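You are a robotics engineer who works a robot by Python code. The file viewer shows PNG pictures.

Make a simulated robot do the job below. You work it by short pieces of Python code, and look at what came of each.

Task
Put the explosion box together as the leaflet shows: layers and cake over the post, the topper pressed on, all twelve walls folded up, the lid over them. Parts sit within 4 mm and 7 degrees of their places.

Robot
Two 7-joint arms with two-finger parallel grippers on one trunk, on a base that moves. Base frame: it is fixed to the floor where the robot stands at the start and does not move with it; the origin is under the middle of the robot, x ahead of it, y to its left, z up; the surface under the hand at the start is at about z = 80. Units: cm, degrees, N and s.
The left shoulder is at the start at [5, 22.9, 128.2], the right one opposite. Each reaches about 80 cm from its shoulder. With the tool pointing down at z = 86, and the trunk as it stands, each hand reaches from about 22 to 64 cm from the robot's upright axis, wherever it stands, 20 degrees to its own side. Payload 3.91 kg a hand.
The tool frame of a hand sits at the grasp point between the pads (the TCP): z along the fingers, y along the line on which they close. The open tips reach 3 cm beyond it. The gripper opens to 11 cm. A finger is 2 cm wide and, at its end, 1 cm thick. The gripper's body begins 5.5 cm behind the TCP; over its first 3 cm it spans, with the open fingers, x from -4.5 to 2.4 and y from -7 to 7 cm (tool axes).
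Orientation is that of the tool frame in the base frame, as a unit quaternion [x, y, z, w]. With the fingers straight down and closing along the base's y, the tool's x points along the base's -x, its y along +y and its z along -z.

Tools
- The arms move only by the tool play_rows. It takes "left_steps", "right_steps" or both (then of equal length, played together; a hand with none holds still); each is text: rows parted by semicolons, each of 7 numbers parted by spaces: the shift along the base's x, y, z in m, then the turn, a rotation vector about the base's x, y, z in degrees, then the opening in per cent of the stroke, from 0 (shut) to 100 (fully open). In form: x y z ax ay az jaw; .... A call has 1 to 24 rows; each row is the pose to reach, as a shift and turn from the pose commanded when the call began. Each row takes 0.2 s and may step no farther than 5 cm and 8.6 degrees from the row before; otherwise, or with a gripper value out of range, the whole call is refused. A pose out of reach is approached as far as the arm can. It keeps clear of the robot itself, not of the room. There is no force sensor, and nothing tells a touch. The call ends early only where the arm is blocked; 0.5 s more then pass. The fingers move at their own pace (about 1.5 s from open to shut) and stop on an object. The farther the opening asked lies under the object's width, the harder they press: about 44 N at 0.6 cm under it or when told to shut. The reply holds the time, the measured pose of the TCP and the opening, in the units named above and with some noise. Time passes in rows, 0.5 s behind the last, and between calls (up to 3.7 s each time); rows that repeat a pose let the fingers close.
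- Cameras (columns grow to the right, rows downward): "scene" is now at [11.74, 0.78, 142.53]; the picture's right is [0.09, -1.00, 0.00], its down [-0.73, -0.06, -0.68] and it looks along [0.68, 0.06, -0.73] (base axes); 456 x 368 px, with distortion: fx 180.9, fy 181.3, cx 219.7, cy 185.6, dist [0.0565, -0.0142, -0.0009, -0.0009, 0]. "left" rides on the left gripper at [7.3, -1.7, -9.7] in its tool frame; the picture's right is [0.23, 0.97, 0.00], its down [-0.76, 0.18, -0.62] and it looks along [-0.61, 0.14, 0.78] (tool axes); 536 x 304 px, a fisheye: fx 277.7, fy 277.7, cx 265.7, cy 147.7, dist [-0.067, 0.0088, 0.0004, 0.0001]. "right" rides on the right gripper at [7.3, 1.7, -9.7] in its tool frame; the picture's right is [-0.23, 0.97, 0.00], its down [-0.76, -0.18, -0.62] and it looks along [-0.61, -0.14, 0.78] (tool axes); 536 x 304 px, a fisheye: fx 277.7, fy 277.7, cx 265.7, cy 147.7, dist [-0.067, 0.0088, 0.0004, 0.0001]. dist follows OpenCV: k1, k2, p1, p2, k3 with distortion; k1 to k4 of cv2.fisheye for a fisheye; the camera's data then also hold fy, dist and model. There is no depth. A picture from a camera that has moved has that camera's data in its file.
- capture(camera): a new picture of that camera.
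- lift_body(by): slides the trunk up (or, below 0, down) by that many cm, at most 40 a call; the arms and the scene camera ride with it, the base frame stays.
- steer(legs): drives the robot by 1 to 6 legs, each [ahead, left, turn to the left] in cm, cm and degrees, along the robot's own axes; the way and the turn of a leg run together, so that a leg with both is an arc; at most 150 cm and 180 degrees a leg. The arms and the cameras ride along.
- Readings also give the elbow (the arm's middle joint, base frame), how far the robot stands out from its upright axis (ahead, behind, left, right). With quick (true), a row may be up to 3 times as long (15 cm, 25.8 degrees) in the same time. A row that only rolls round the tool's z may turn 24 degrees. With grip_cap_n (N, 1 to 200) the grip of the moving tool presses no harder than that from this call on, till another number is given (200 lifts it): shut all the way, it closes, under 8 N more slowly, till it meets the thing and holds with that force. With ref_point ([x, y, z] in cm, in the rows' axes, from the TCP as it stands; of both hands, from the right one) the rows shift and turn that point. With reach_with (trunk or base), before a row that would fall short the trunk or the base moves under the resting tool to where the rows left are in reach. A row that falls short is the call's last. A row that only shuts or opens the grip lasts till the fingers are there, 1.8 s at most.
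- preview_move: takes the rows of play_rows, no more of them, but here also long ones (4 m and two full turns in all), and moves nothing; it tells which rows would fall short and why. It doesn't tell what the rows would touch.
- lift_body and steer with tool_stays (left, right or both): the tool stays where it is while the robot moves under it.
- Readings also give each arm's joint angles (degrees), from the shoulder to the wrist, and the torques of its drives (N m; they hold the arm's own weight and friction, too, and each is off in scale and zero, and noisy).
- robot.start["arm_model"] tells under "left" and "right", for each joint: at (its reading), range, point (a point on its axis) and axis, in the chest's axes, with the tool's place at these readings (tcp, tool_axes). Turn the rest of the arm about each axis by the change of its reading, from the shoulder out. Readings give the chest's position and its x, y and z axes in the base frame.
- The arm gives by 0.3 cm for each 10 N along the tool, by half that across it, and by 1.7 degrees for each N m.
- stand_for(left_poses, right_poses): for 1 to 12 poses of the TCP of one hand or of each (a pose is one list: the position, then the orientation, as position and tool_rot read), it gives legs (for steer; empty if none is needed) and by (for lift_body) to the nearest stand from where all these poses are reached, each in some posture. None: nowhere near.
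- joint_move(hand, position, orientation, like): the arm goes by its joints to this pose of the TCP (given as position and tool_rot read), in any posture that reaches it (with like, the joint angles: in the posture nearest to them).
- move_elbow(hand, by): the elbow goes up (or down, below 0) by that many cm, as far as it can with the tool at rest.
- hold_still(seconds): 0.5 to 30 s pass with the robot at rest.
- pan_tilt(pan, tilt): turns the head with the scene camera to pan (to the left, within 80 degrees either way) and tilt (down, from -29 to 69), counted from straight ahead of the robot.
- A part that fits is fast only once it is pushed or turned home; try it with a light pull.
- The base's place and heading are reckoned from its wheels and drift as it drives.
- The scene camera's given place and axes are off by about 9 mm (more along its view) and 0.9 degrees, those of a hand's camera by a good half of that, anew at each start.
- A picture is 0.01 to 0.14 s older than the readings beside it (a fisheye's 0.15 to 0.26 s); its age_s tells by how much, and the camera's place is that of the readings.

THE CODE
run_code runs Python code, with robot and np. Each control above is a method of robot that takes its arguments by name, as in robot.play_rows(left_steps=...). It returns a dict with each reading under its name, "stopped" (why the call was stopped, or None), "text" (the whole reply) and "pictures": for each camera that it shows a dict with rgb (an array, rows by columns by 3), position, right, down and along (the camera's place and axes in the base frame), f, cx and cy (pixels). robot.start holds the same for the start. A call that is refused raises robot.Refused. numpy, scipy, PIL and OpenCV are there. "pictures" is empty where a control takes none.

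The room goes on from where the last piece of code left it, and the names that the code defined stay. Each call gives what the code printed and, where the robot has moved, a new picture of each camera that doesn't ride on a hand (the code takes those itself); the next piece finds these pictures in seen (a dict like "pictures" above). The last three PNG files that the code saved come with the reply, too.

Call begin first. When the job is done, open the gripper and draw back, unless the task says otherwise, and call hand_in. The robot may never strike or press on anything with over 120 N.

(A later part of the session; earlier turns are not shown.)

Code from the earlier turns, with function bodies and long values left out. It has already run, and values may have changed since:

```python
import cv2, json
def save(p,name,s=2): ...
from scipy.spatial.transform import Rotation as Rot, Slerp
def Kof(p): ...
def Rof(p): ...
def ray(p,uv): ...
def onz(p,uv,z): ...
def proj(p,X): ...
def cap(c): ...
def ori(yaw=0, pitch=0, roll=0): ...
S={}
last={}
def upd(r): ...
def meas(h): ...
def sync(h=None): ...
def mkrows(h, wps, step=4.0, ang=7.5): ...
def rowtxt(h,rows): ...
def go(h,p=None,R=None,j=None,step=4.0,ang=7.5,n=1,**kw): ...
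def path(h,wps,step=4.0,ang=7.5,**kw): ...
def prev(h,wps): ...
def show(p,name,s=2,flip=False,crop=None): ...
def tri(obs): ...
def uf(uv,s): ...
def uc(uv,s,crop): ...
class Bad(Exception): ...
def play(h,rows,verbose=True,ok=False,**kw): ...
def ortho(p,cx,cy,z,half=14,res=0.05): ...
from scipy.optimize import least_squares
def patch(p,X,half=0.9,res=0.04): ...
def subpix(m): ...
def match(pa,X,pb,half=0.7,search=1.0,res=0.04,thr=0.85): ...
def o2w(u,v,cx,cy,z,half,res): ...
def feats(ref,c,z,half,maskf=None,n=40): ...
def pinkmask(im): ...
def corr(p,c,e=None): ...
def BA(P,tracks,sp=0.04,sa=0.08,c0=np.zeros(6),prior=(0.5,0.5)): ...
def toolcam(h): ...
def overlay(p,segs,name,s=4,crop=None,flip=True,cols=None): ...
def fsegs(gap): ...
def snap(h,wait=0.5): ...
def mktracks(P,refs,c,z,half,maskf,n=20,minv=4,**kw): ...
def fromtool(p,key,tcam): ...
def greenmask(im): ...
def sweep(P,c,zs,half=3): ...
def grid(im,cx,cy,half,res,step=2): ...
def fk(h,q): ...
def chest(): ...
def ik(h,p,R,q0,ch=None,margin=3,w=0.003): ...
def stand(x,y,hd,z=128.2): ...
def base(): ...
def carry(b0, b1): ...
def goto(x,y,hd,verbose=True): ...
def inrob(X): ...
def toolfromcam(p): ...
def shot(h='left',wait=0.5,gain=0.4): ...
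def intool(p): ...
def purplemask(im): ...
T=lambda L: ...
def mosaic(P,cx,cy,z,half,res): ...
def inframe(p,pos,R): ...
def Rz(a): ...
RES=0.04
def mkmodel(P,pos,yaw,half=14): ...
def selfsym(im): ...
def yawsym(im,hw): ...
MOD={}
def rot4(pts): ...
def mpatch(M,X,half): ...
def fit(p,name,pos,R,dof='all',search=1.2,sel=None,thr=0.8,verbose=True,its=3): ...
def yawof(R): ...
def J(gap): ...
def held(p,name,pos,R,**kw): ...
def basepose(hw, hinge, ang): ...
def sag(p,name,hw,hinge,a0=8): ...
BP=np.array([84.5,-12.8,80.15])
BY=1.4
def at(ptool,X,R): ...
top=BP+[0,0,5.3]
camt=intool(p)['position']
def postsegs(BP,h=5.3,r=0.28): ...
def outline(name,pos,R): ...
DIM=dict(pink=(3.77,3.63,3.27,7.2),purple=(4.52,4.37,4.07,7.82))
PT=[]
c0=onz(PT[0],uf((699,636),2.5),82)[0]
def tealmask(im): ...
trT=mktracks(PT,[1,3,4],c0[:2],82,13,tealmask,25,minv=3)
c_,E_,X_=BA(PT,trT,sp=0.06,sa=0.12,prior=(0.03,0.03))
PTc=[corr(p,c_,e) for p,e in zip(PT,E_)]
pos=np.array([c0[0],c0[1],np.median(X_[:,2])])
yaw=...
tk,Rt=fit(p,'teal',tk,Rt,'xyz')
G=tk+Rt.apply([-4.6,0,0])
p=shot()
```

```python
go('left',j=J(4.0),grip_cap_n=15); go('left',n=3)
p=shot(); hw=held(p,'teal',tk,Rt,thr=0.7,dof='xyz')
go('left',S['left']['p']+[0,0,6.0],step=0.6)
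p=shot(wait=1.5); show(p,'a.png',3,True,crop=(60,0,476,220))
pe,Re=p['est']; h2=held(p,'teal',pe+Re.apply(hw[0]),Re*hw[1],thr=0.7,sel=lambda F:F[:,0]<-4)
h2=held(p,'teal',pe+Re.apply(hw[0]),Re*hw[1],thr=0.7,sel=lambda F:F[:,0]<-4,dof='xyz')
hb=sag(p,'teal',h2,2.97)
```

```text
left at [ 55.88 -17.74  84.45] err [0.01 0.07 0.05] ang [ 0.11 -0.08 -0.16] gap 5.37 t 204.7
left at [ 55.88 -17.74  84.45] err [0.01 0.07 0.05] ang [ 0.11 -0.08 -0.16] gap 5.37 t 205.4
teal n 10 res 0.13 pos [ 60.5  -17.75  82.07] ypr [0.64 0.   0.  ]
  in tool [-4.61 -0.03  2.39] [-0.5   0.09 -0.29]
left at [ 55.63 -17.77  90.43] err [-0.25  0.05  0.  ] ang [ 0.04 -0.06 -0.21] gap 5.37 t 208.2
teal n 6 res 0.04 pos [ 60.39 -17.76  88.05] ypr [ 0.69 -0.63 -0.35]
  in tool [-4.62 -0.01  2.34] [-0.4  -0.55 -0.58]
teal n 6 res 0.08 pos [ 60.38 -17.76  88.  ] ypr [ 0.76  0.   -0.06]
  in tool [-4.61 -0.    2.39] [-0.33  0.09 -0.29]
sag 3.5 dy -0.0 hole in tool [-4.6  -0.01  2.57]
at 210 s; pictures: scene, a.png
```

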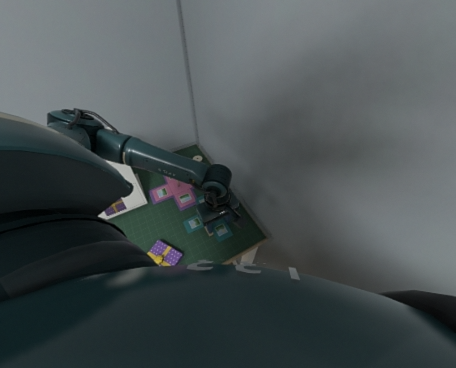

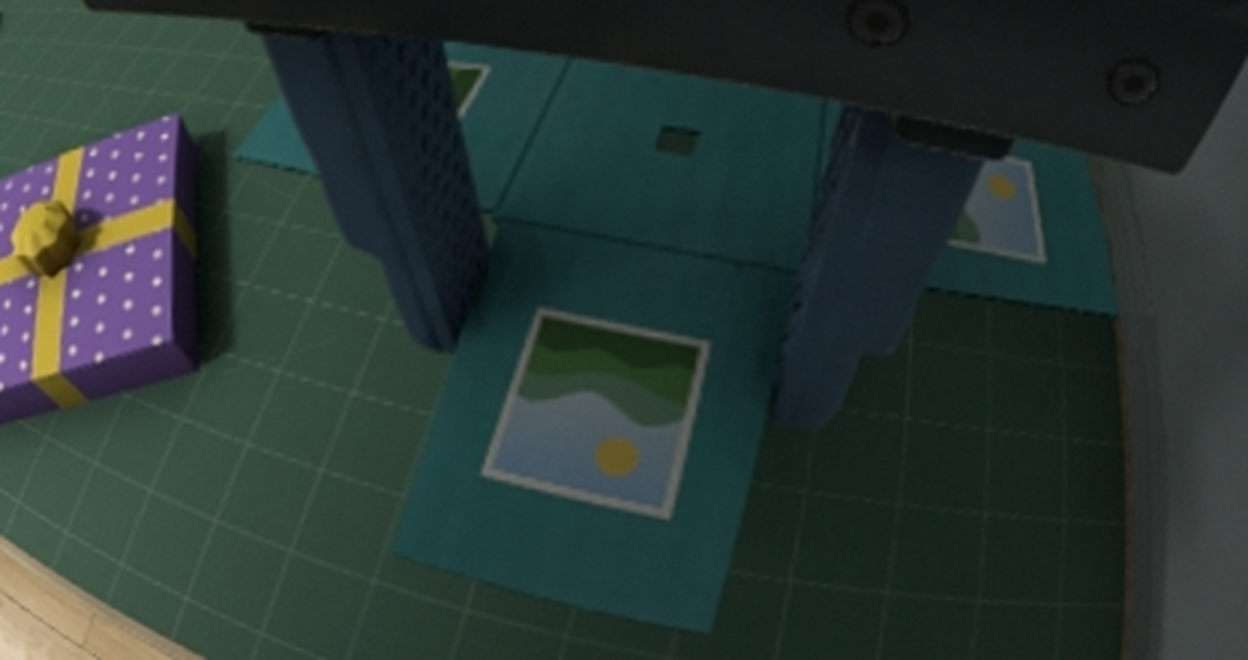

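```python
hw=h2; hole=np.array([-4.6,-0.01,2.59])
Rp=ori(BY+0.45,3.8)
go('left',[62,-16,96],Rp,step=2)
go('left',at(hole,top+[0,0,5],Rp),Rp,step=2,ang=4)
p=shot()
los=Rp.apply(hole-camt); los/=np.linalg.norm(los)
go('left',at(hole,top-los*1.4,Rp),Rp,step=1)
p=shot()
pe,Re=p['est']; print('hole at',pe+Re.apply(hole))
overlay(p,postsegs(BP)+[[pe+Re.apply(hole)]],'a.png',16,crop=(215,145,285,195),cols=['red','red','red','cyan'])
overlay(p,outline('purple',BP,Rz(BY)),'b.png',3,crop=(40,0,520,220))
```

```text
left at [ 62.12 -15.83  95.95] err [ 0.12  0.17 -0.05] ang [-0.19  0.36  0.21] gap 5.37 t 211.2
left at [ 79.8  -12.91  92.67] err [ 0.06  0.03 -0.06] ang [-0.42  0.01  0.32] gap 5.37 t 213.5
left at [ 78.63 -13.02  88.58] err [-0.09  0.11 -0.1 ] ang [-0.19 -0.1   0.44] gap 5.37 t 215.4
hole at [ 83.46 -12.97  86.34]
at 216 s; pictures: scene, a.png, b.png
```

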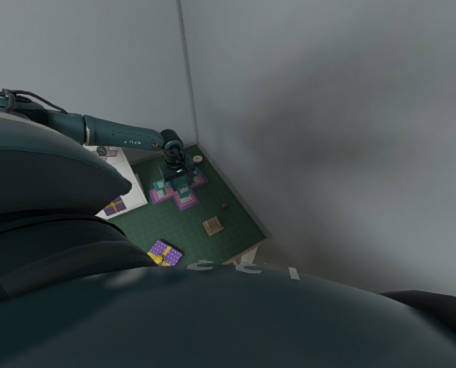

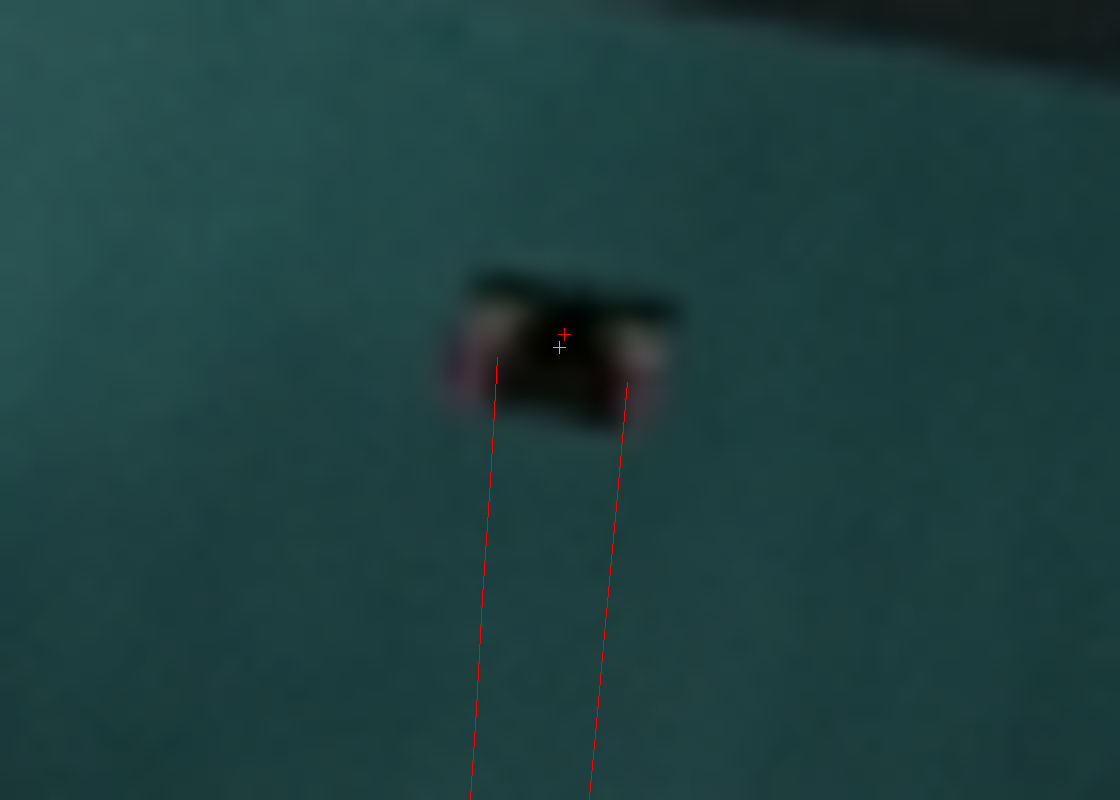

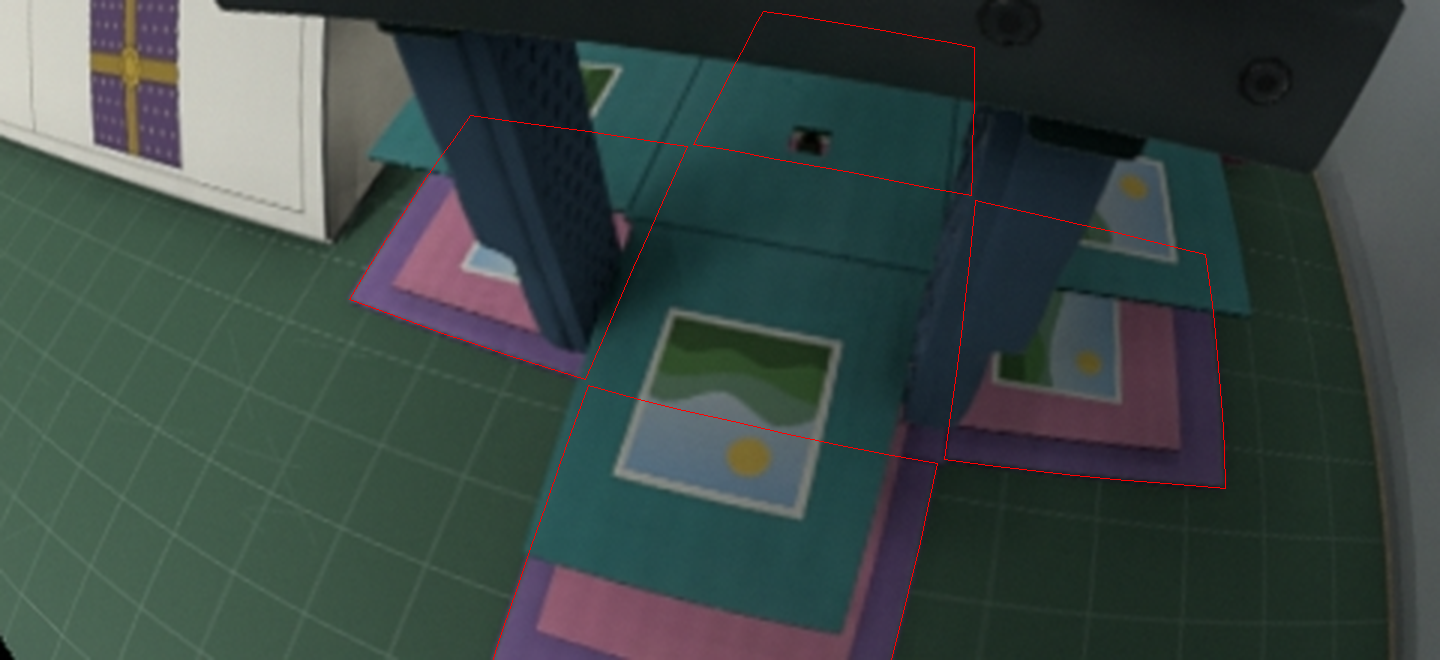

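```python
go('left',at(hole,top+[0,0,0.7],Rp),Rp,step=0.5)
p=shot(); pe,Re=p['est']; print('hole at',pe+Re.apply(hole))
go('left',at(hole,top+[0,0,-0.6],Rp),Rp,step=0.2)
p=shot(); pe,Re=p['est']; print('hole at',pe+Re.apply(hole))
overlay(p,postsegs(BP)+[[pe+Re.apply(hole)]],'a.png',10,crop=(215,145,285,195),cols=['red','red','red','cyan'])
```

```text
left at [ 79.74 -12.78  88.43] err [-0.    0.16  0.  ] ang [ 0.06 -0.21 -0.13] gap 5.37 t 216.8
hole at [ 84.49 -12.82  86.21]
left at [ 79.69 -12.92  87.1 ] err [-0.05  0.02 -0.03] ang [ 0.06  0.13 -0.24] gap 5.37 t 219.2
hole at [ 84.5  -12.83  84.83]
at 220 s; pictures: scene, a.png
```

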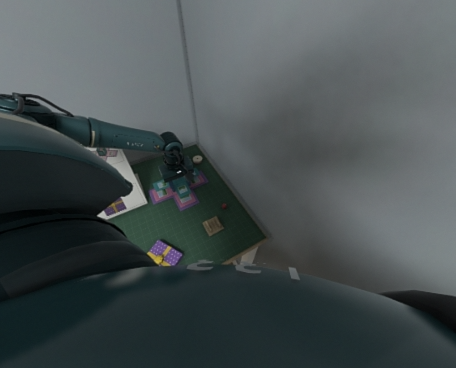

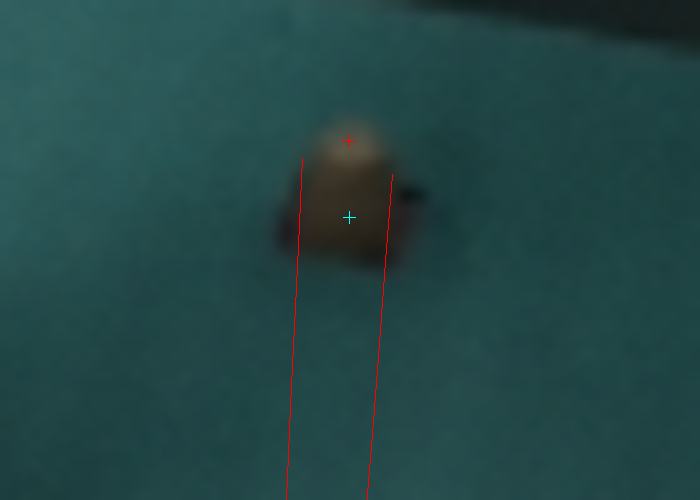

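```python
go('left',at(hole,BP+[0,0,2.2],Rp),Rp,step=0.4)
Rq=ori(BY+0.55,0.5)
P1=at(hole,BP+[0,0,0.78],Rq); print(P1)
go('left',P1,Rq,step=0.25,ang=1.0)
p=shot(); pe,Re=p['est']
f=fit(p,'teal',pe+Re.apply(hw[0]),Re*hw[1],thr=0.7,sel=lambda F:F[:,0]<-4)
go('left',j=J(6.9)); go('left',n=2)
go('left',S['left']['p']+[0,0,4],step=1)
go('left',[83,-12.8,95],ori(BY,0),100)
p=shot()
f=fit(p,'teal',BP+[0,0,0.25],Rz(BY))
overlay(p,outline('purple',BP,Rz(BY)),'b.png',4,crop=(130,0,420,200))
```

```text
left at [ 79.67 -12.95  84.61] err [-0.07 -0.01 -0.02] ang [ 0.06  0.02 -0.24] gap 5.37 t 221.4
[ 79.88 -12.95  83.48]
left at [ 79.98 -12.88  83.58] err [0.1  0.07 0.1 ] ang [0.1  0.04 0.11] gap 5.37 t 222.7
teal n 6 res 0.05 pos [ 84.6  -12.78  81.24] ypr [ 1.68 -0.92 -0.67]
left at [ 79.96 -12.88  83.58] err [0.04 0.07 0.07] ang [ 0.08 -0.04  0.06] gap 6.89 t 224.0
left at [ 79.96 -12.88  83.58] err [0.04 0.07 0.07] ang [ 0.08 -0.04  0.06] gap 6.89 t 224.5
left at [ 79.92 -12.74  87.56] err [0.   0.21 0.05] ang [-0.03 -0.04  0.06] gap 6.89 t 225.7
left at [ 82.85 -12.63  94.88] err [-0.15  0.17 -0.12] ang [-0.11 -0.    0.2 ] gap 10.96 t 226.7
teal n 20 res 0.05 pos [ 84.53 -12.82  80.39] ypr [ 1.87  0.19 -0.05]
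at 227 s; pictures: scene, b.png
```

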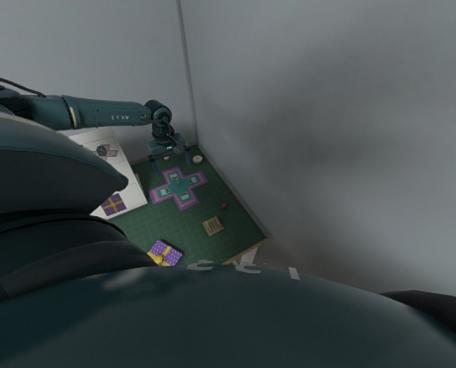

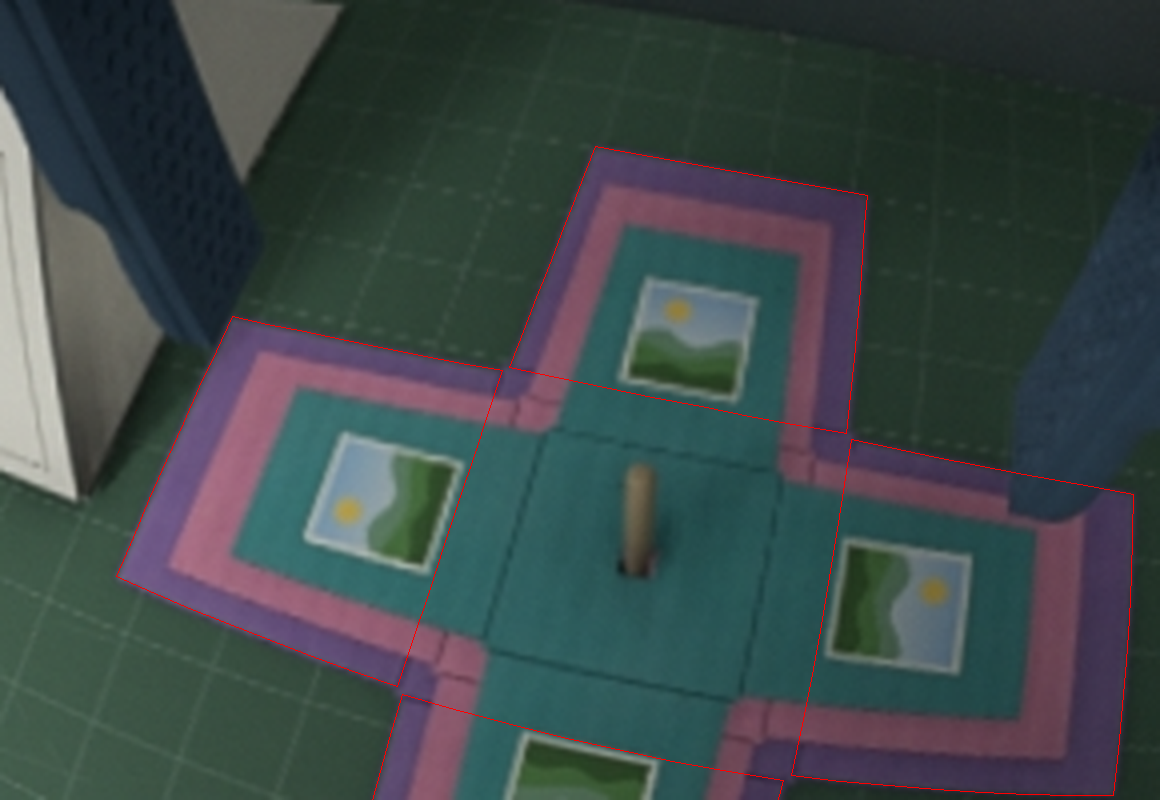

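```python
PB=[]
for pos,R in [([90,-18,93],ori(-40,20)),([92,-17,90],ori(-65,25)),([95,-15,91],ori(-10,25))]:
    go('left',pos,R); PB.append(shot()); print(last['left_elbow'],last['left_joint angles'])
for i,p in enumerate(PB): show(p,'abc'[i]+'.png',2.5,True)
```

```text
left at [ 90.03 -18.02  92.98] err [ 0.03 -0.02 -0.02] ang [ 0.11  0.09 -0.14] gap 10.96 t 229.0
[73.31, 11.03, 122.87] [60.3, 72.2, -83.8, 79.0, -107.4, 49.7, -144.3]
!! None err [-0.83 -0.17  0.84] [1.38 0.61 7.5 ]
time_s: 230.8
left_position: [91.17, -17.17, 90.84]
left_tool_rot: [0.471, 0.858, -0.097, 0.179]
left_finger_gap: 10.96
left_joint angles: [70.2, 72.2, -103.2, 73.1, -89.8, 34.2, -172.9]
left_joint torques: [9.73, 2.89, 6.49, -0.18, -0.04, -0.04, 0.07]
left_elbow: [73.58, 10.64, 123.79]
left hand out of reach, approached as far as the arm can: row 4 (row 4: joint 7 at its end (1 is at the shoulder); short by 1.2 cm and 8.0 degrees)
right_position: [-1.87, -19.51, 58.04]
right_tool_rot: [0.514, 0.858, 0.002, -0.003]
right_finger_gap: 0.01
right_joint angles: [-33.3, -0.8, 12.9, 71.9, 9.8, -39.9
Traceback (most recent call last):
  File "code51", line 4, in <module>
    go('left',pos,R); PB.append(shot()); print(last['left_elbow'],last['left_joint angles'])
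    ~~^^^^^^^^^^^^^^
  File "code3", line 46, in go
    return play(h,mkrows(h,[(p,R,j,n)],step,ang),**kw)
  File "code10", line 7, in play
    if r.get('bad') and not ok: raise Bad()
                                ^^^^^^^^^^^
Bad
at 231 s; pictures: scene
```

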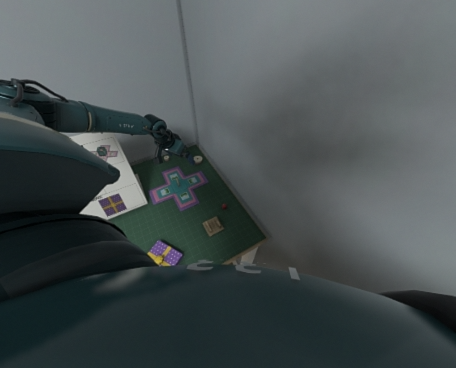

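```python
PB.append(shot(gain=1))
go('left',[95,-15,91],ori(-10,25)); PB.append(shot(gain=1)); print(last['left_elbow'],last['left_joint angles'])
for i,p in enumerate(PB): show(p,'abc'[i]+'.png',2.5,True)
```

```text
left at [ 94.99 -14.93  90.97] err [-0.01  0.07 -0.03] ang [ 0.09 -0.04  0.04] gap 10.96 t 233.1
[73.9, 8.57, 123.56] [70.8, 68.0, -102.9, 70.0, -113.9, 46.8, -109.6]
at 234 s; pictures: scene, a.png, b.png, c.png
```

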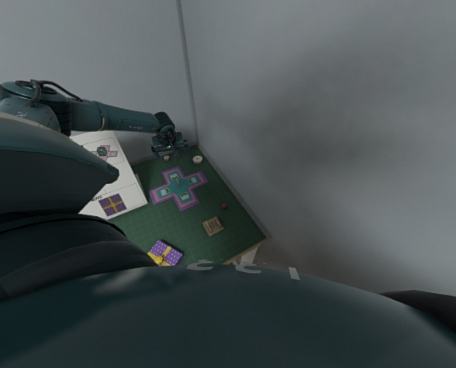

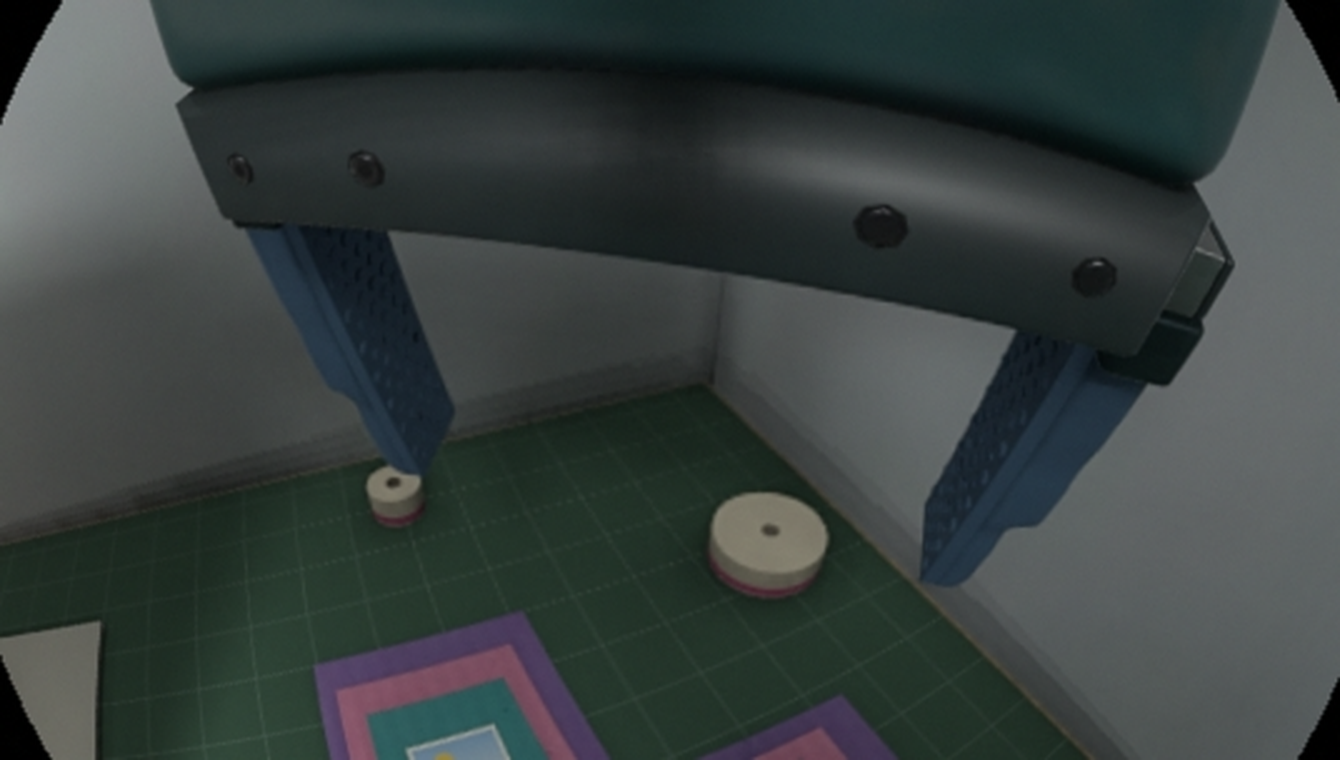

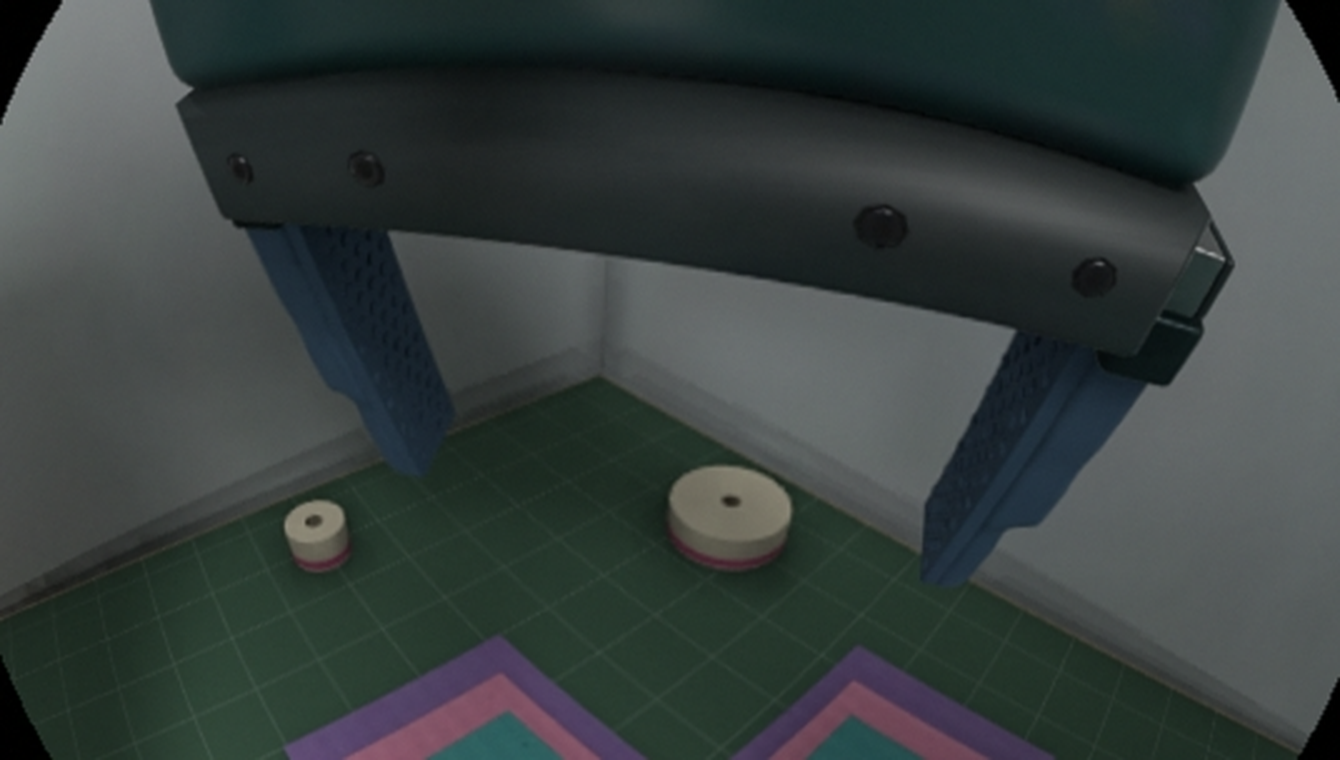

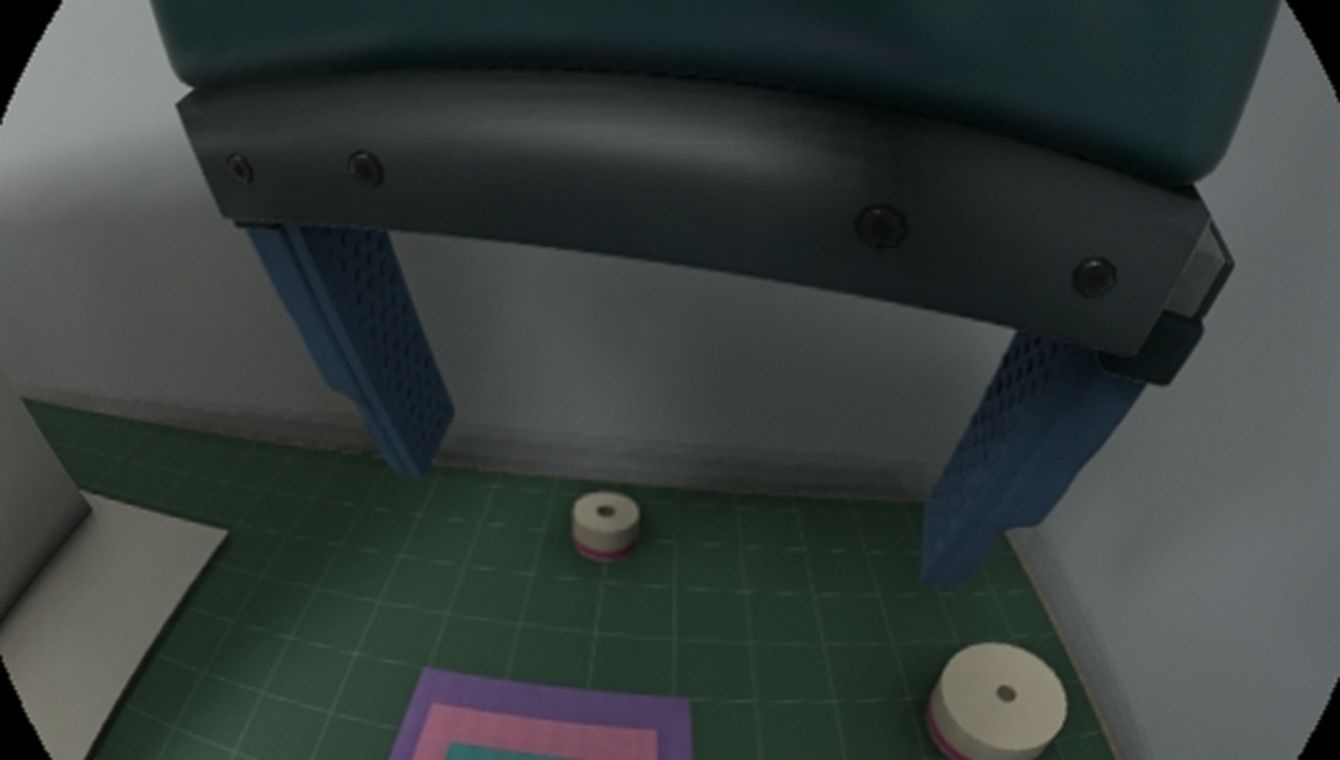

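```python
T=lambda P,L,s=2.5:tri([(P[i],uf(uv,s)) for i,uv in L])
big=T(PB,[(0,(770,530)),(1,(731,501)),(2,(1006,693))]); print('big',big)
small=T(PB,[(0,(393,482)),(1,(313,521)),(2,(605,511))]); print('small',small)
big=big[0]; small=small[0]
print('mat corner',T(PB,[(0,(703,385)),(1,(602,377))]))
for i,uv in [(0,(1090,757)),(1,(1300,750)),(1,(5,615)),(2,(30,400))]: print(onz(PB[i],uf(uv,2.5),80.05))
def circ(c,r,R=Rot.identity()):
    a=np.linspace(0,2*np.pi,25); return np.array(c)+R.apply(np.c_[r*np.cos(a),r*np.sin(a),0*a])
def cyl(c,r,h,R=Rot.identity()): return [circ(c,r,R),circ(c+R.apply([0,0,-h]),r,R),circ(c,0.35,R)]
overlay(PB[1],cyl(big,2.2,1.5)+cyl(small,1.2,1.5),'a.png',5,crop=(200,50,440,140))
print(last['chest position'])
q0=last['left_joint angles']
c,C=chest()
for dz in (0,-6):
  for n,pp,R in [('big',big,ori(-45,30)),('big',big,ori(-45,20)),('big',big,ori(-50,25)),('small',small,ori(-10,30)),('small',small,ori(-10,20))]:
    q,e,pts=ik('left',at([0,0,2.5],pp+[0,0,-0.7],R),R,q0,(c+[0,0,dz],C)); print(dz,n,round(e,1),q.round(0),pts[3])
```

```text
big (array([ 96.  , -26.14,  81.56]), [0.07, 0.01, 0.08])
small (array([104.05, -13.08,  81.66]), [0.05, 0.02, 0.03])
mat corner (array([107.8 , -29.96,  80.47]), [0.04, 0.04])
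[[ 81.02 -31.25  80.05]]
[[ 69.47 -31.6   80.05]]
[[108.03   2.26  80.05]]
[[107.06  26.17  80.05]]
[20.79, -0.42, 128.55]
0 big 0.0 [  56.   47.  -90.   38.  -91.   27. -169.] [ 70.94  -0.3  115.86]
0 big 1.9 [  59.   45.  -91.   35.  -90.   38. -169.] [ 70.83  -1.96 116.57]
0 big 2.0 [  59.   48.  -95.   42.  -90.   30. -169.] [ 71.54  -0.15 117.17]
0 small 0.0 [  54.   49.  -91.   25.  -95.   31. -141.] [ 71.03   0.95 115.5 ]
0 small 1.4 [  55.   42.  -79.    8.  -87.   43. -163.] [ 69.78  -2.72 114.87]
-6 big 0.0 [  65.   56.  -96.   53.  -98.   31. -157.] [ 73.07   2.64 114.33]
-6 big 0.4 [  66.   50.  -91.   42.  -90.   45. -169.] [ 72.38  -0.36 113.66]
-6 big 0.7 [  66.   54.  -96.   50.  -90.   37. -169.] [ 72.98   1.74 114.43]
-6 small 0.0 [  64.   61. -100.   45. -103.   36. -127.] [ 73.4    5.14 114.87]
-6 small 0.0 [  62.   53.  -87.   26.  -89.   48. -152.] [ 72.48   1.36 112.96]
at 234 s; pictures: a.png
```

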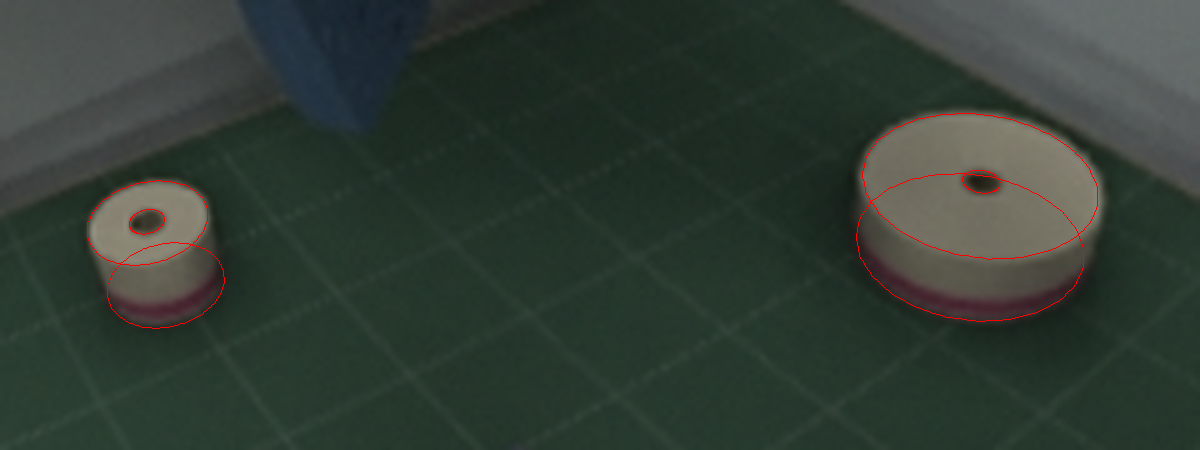

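```python
def vline(obs):
    A=[];b=[]
    for p,uv in obs:
        d=ray(p,uv)[0][:2]; n=np.array([-d[1],d[0]]); n/=np.linalg.norm(n); A.append(n); b.append(n@p['position'][:2])
    return np.linalg.lstsq(np.array(A),np.array(b),rcond=None)[0]
print('room corner',vline([(PB[0],uf((720,310),2.5)),(PB[1],uf((606,300),2.5))]))
t=intool(PB[0])
for uv in [(222,215),(1135,352),(180,103),(1210,215),(1230,265),(1170,383)]:
    d=ray(t,uf(uv,2.5))[0]; print(uv,t['position']+d*(2.4-t['position'][0])/d[0])
go('left',[88,-14,99],ori(-20,20))
r=upd(robot.lift_body(by=-7)); print(r['text']); sync()
```

```text
room corner [110.39 -32.23]
(222, 215) [ 2.4   5.35 -5.65]
(1135, 352) [ 2.4  -5.39 -5.62]
(180, 103) [ 2.4   5.25 -7.43]
(1210, 215) [ 2.4  -5.37 -7.39]
(1230, 265) [ 2.4  -5.88 -6.97]
(1170, 383) [ 2.4  -6.06 -5.32]
left at [ 88.01 -13.95  98.93] err [ 0.01  0.05 -0.07] ang [-0.21 -0.09 -0.16] gap 10.96 t 234.6
time_s: 236.0
left_position: [88.01, -14.07, 92.03]
left_tool_rot: [0.171, 0.97, -0.03, 0.171]
left_finger_gap: 10.96
left_joint angles: [83.9, 81.8, -103.9, 95.1, -111.8, 60.1, -116.3]
left_joint torques: [8.39, -0.43, 6.81, -0.17, -0.24, 0.03, 0.08]
left_elbow: [73.02, 15.15, 120.01]
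right_position: [-1.97, -19.59, 51.27]
right_tool_rot: [0.514, 0.858, 0.002, -0.003]
right_finger_gap: 0.01
right_joint angles: [-33.8, -0.9, 12.9, 73.2, 9.7, -40.6, -18.5]
right_joint torques: [-3.33, 1.85, 1.01, 3.22, 0.13, 0.03, -0.08]
right_elbow: [-4.41, -1.65, 94.48]
trunk travel left (down, up): [-43.3, 7.0]
robot x, y, heading: [20.3, -0.08, -61.6]
stands out: [49.7, 29.5, 58.9, 34.6]
chest position: [20.61, -0.31, 121.18]
chest axes: [[0.4752, -0.8799, 0.0], [0.8799, 0.4752, 0.0001], [-0.0001, 0.0, 1.0]]
head pan, tilt: [35.0, 49.9]
at 236 s; pictures: scene
```

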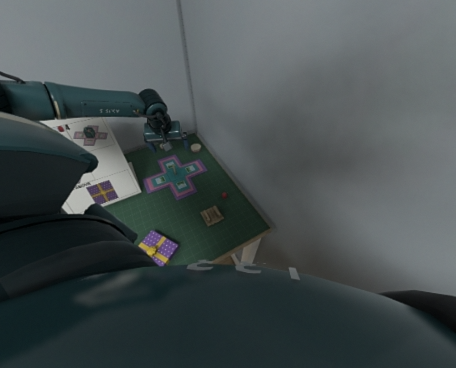

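```python
def findhole(p,X,R=Rot.identity(),half=0.9,name=None):
    q=inframe(p,np.array(X,float),R); im=ortho(q,0,0,0,half,0.02); g=cv2.cvtColor(im,cv2.COLOR_RGB2GRAY).astype(np.float32)
    n=56; yy,xx=np.mgrid[:n,:n]-(n-1)/2; tpl=cv2.GaussianBlur((np.hypot(xx,yy)>17).astype(np.float32),(0,0),2.5)
    m=cv2.matchTemplate(g,tpl,cv2.TM_CCOEFF_NORMED); s=subpix(m)
    if s is None: print('no hole'); return None
    c=(m.shape[0]-1)/2; Y=np.array(X)+R.apply([-(s[0]-c)*0.02,-(s[1]-c)*0.02,0]); print('hole',Y,'score',round(float(s[2]),2)); return Y
Rg=ori(-45,28); gp=np.array([0.2,0,2.2])
big[2]=81.58
go('left',at(gp,big+[0,0,5],Rg),Rg,J(6.4),step=2.5); print(last['left_joint angles'],last['left_elbow'])
p=shot(gain=1); b1=findhole(p,big,half=1.1)
go('left',at(gp,b1+[0,0,1.6],Rg),Rg,step=1.5); print(last['left_joint angles'],last['left_elbow'])
p=shot(); b2=findhole(p,b1)
overlay(p,cyl(b2,2.27,1.5),'a.png',3,crop=(60,0,476,220))
```

```text
left at [ 95.32 -25.36  88.75] err [-0.08  0.18  0.13] ang [-0.23 -0.19  0.38] gap 7.66 t 238.4
[75.9, 60.7, -99.8, 60.7, -96.9, 40.7, -156.3] [73.92, 4.15, 116.66]
hole [ 96.   -26.2   81.58] score 0.99
left at [ 95.53 -25.61  85.07] err [ 0.13 -0.02 -0.15] ang [ 0.02  0.28 -0.36] gap 6.34 t 240.1
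[71.1, 57.1, -99.0, 54.4, -93.3, 37.1, -160.7] [73.46, 2.6, 114.93]
hole [ 95.92 -26.13  81.58] score 0.97
at 241 s; pictures: scene, a.png
```

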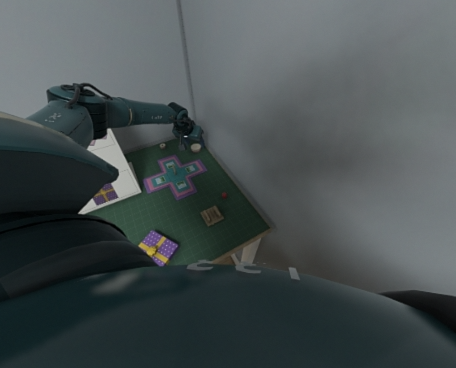

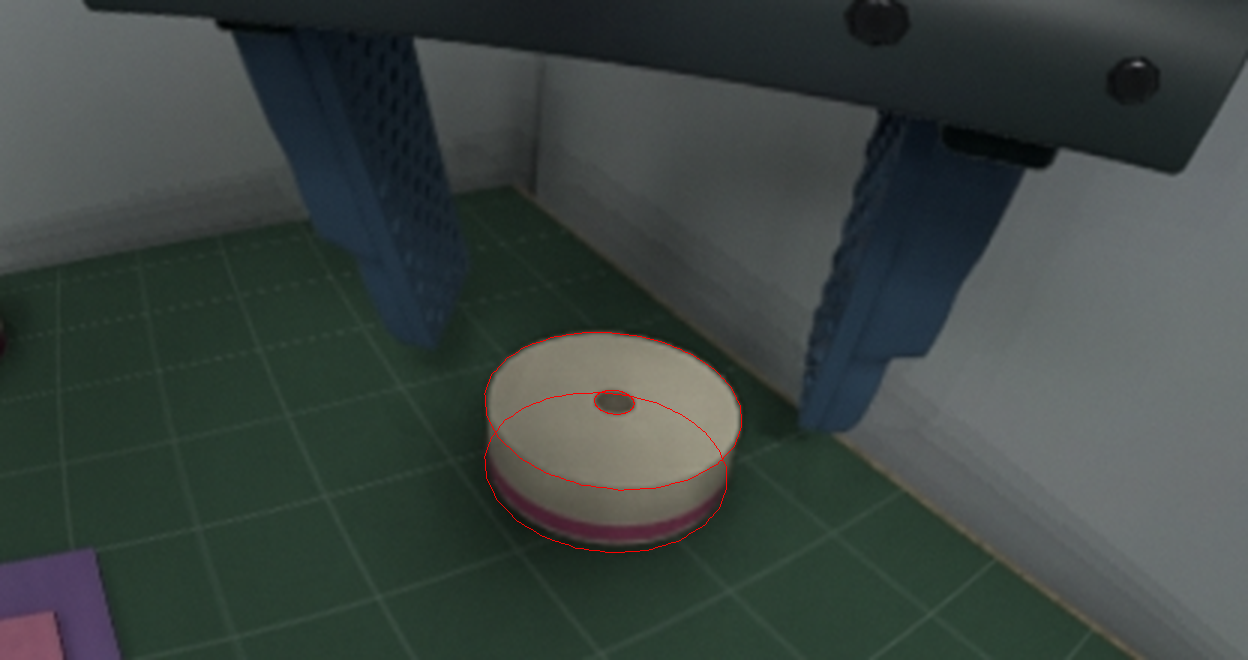

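```python
b3=(b1+b2)/2
go('left',at(gp,[b3[0],b3[1],81.32],Rg),Rg,step=0.6)
p=shot(); b=findhole(p,b3); pe,Re=p['est']; print('in tool',Re.inv().apply(b-pe))
go('left',j=J(3.0),grip_cap_n=15); go('left',n=3)
p=shot(); b=findhole(p,b3); pe,Re=p['est']; ck=Re.inv().apply(b-pe); ckR=Re.inv(); print('in tool',ck)
overlay(p,cyl(b,2.27,1.45),'a.png',4,crop=(150,30,400,200))
go('left',S['left']['p']+[0,0,4],step=1)
p=shot(); t=intool(p); ck2=findhole(t,ck,ckR)
overlay(t,cyl(ck,2.27,1.45,ckR),'b.png',4,crop=(150,30,400,200))
```

```text
left at [ 95.4  -25.56  83.26] err [ 0.04 -0.   -0.1 ] ang [ 0.02  0.28 -0.36] gap 6.34 t 241.7
hole [ 95.81 -26.08  81.58] score 0.94
in tool [ 0.27 -0.06  1.77]
left at [ 95.37 -25.67  83.35] err [-0.03 -0.08  0.03] ang [0.26 0.13 0.2 ] gap 4.48 t 243.8
left at [ 95.37 -25.67  83.34] err [-0.03 -0.08  0.02] ang [0.26 0.13 0.2 ] gap 4.47 t 244.7
hole [ 95.82 -26.19  81.58] score 0.94
in tool [ 0.25 -0.04  1.85]
left at [ 95.38 -25.39  87.35] err [-0.02  0.26  0.02] ang [ 0.22 -0.05  0.17] gap 4.47 t 246.4
hole [ 0.26 -0.04  1.85] score 0.96
at 247 s; pictures: scene, a.png, b.png
```

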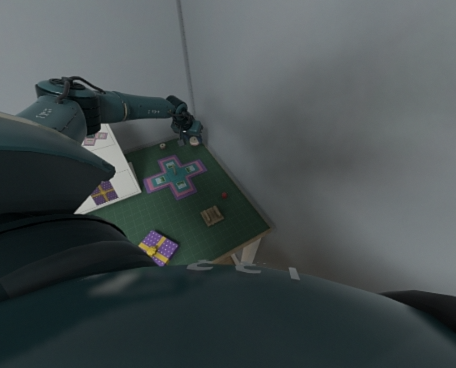

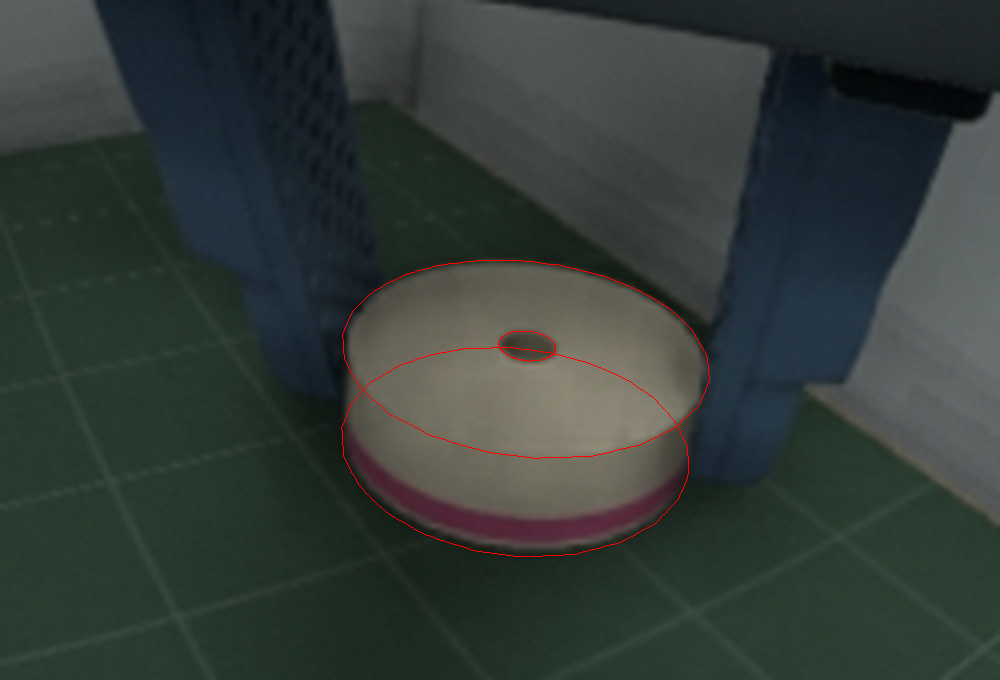

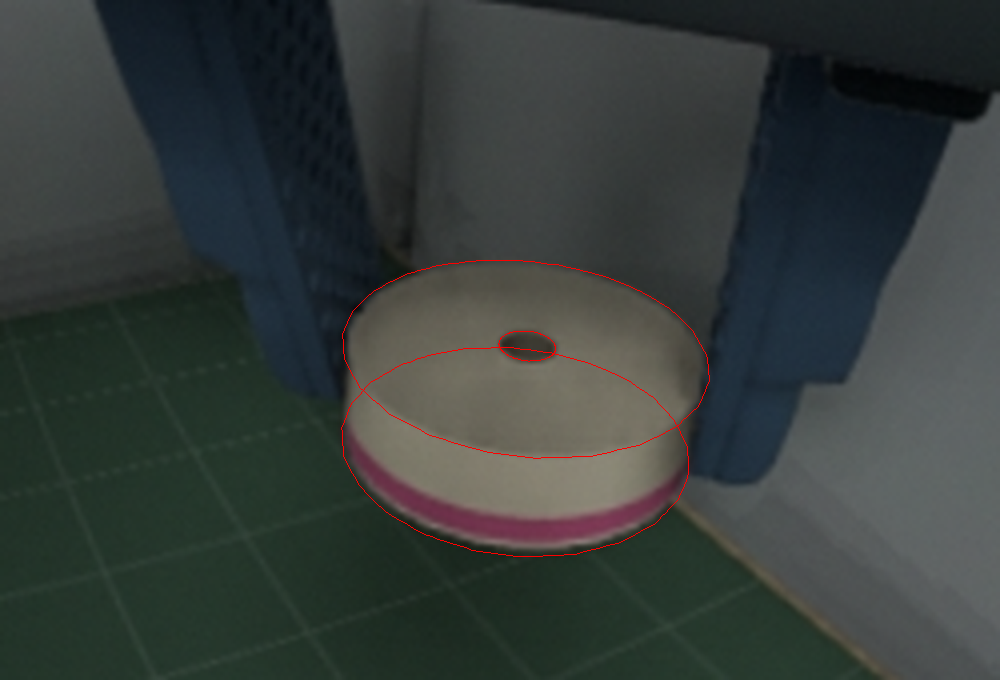

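```python
from scipy.ndimage import map_coordinates
def cylfit(t,c,R,r,h,usebottom=True,verbose=True,chan=0,free=()):
    # c: top centre; edges where bright cake meets darker ground
    g=cv2.GaussianBlur(t['rgb'][...,chan].astype(np.float32),(0,0),0.5); c=np.array(c,float)
    for it in range(3):
        v=R.inv().apply(t['position']-c); a0=np.arctan2(v[1],v[0]); P=[]
        for a in np.radians(np.linspace(105,255,26))+a0: P.append([np.cos(a),np.sin(a),0])
        if usebottom:
            for a in np.radians(np.linspace(-60,60,20))+a0: P.append([np.cos(a),np.sin(a),-1])
        P=np.array(P); W=lambda c_,r_,h_,PP: c_+R.apply(PP*[r_,r_,h_])
        u=proj(t,W(c,r,h,P)); T_=P.copy(); T_[:,:2]=Rz(1).apply(P)[:,:2]; d=proj(t,W(c,r,h,T_))-u; n=np.c_[d[:,1],-d[:,0]]; n/=np.linalg.norm(n,axis=1)[:,None]
        uc_=proj(t,c+R.apply([0,0,-h/2]))[0]; n*=np.sign(((u-uc_)*n).sum(1))[:,None]
        s=np.arange(-5,5.01,0.1) if it==0 else np.arange(-2,2.01,0.1)
        prof=np.array([map_coordinates(g,[u[i,1]+s*n[i,1],u[i,0]+s*n[i,0]],order=3) for i in range(len(u))])
        gr=-np.gradient(prof,axis=1); k=gr.argmax(1); ok=(gr.max(1)>1.0)&(k>0)&(k<len(s)-1); U=u+n*s[k][:,None]
        def f(x): return (((proj(t,W(x[:3],r,x[3] if 'h' in free else h,P))-U)*n).sum(1))[ok]
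        so=least_squares(f,np.r_[c,h],loss='cauchy',f_scale=0.3); c=so.x[:3]
        if 'h' in free: h=so.x[3]
    if verbose: print('cyl top',c,'h',round(h,2),'n',ok.sum(),'res',round(float(np.median(np.abs(so.fun))),2))
    return c
Rp=ori(-20,28)
go('left',[92,-21,92],Rg,step=2)
go('left',at(ck,top+[-1,0,5],Rp),Rp,step=2)
p=shot(); t=intool(p)
f=fit(p,'teal',BP+[0,0,0.25],Rz(BY),'xyz')
c1=cylfit(t,ck,ckR,2.3,1.4,free=('h',)); findhole(t,c1,ckR)
overlay(t,cyl(c1,2.3,1.4,ckR),'a.png',6,crop=(180,50,360,170)); show(p,'b.png',2.5,True)
```

```text
left at [ 91.97 -20.75  91.91] err [-0.03  0.25 -0.09] ang [0.22 0.11 0.08] gap 4.47 t 248.2
left at [ 82.92 -12.39  92.29] err [0.02 0.15 0.09] ang [-0.05 -0.06  0.18] gap 4.47 t 250.1
teal n 11 res 0.08 pos [ 84.57 -12.75  80.37] ypr [1.94 0.   0.  ]
cyl top [0.01 0.02 2.3 ] h 1.4 n 39 res 0.11
hole [-0.02  0.03  2.31] score 0.9
at 251 s; pictures: scene, a.png, b.png
```

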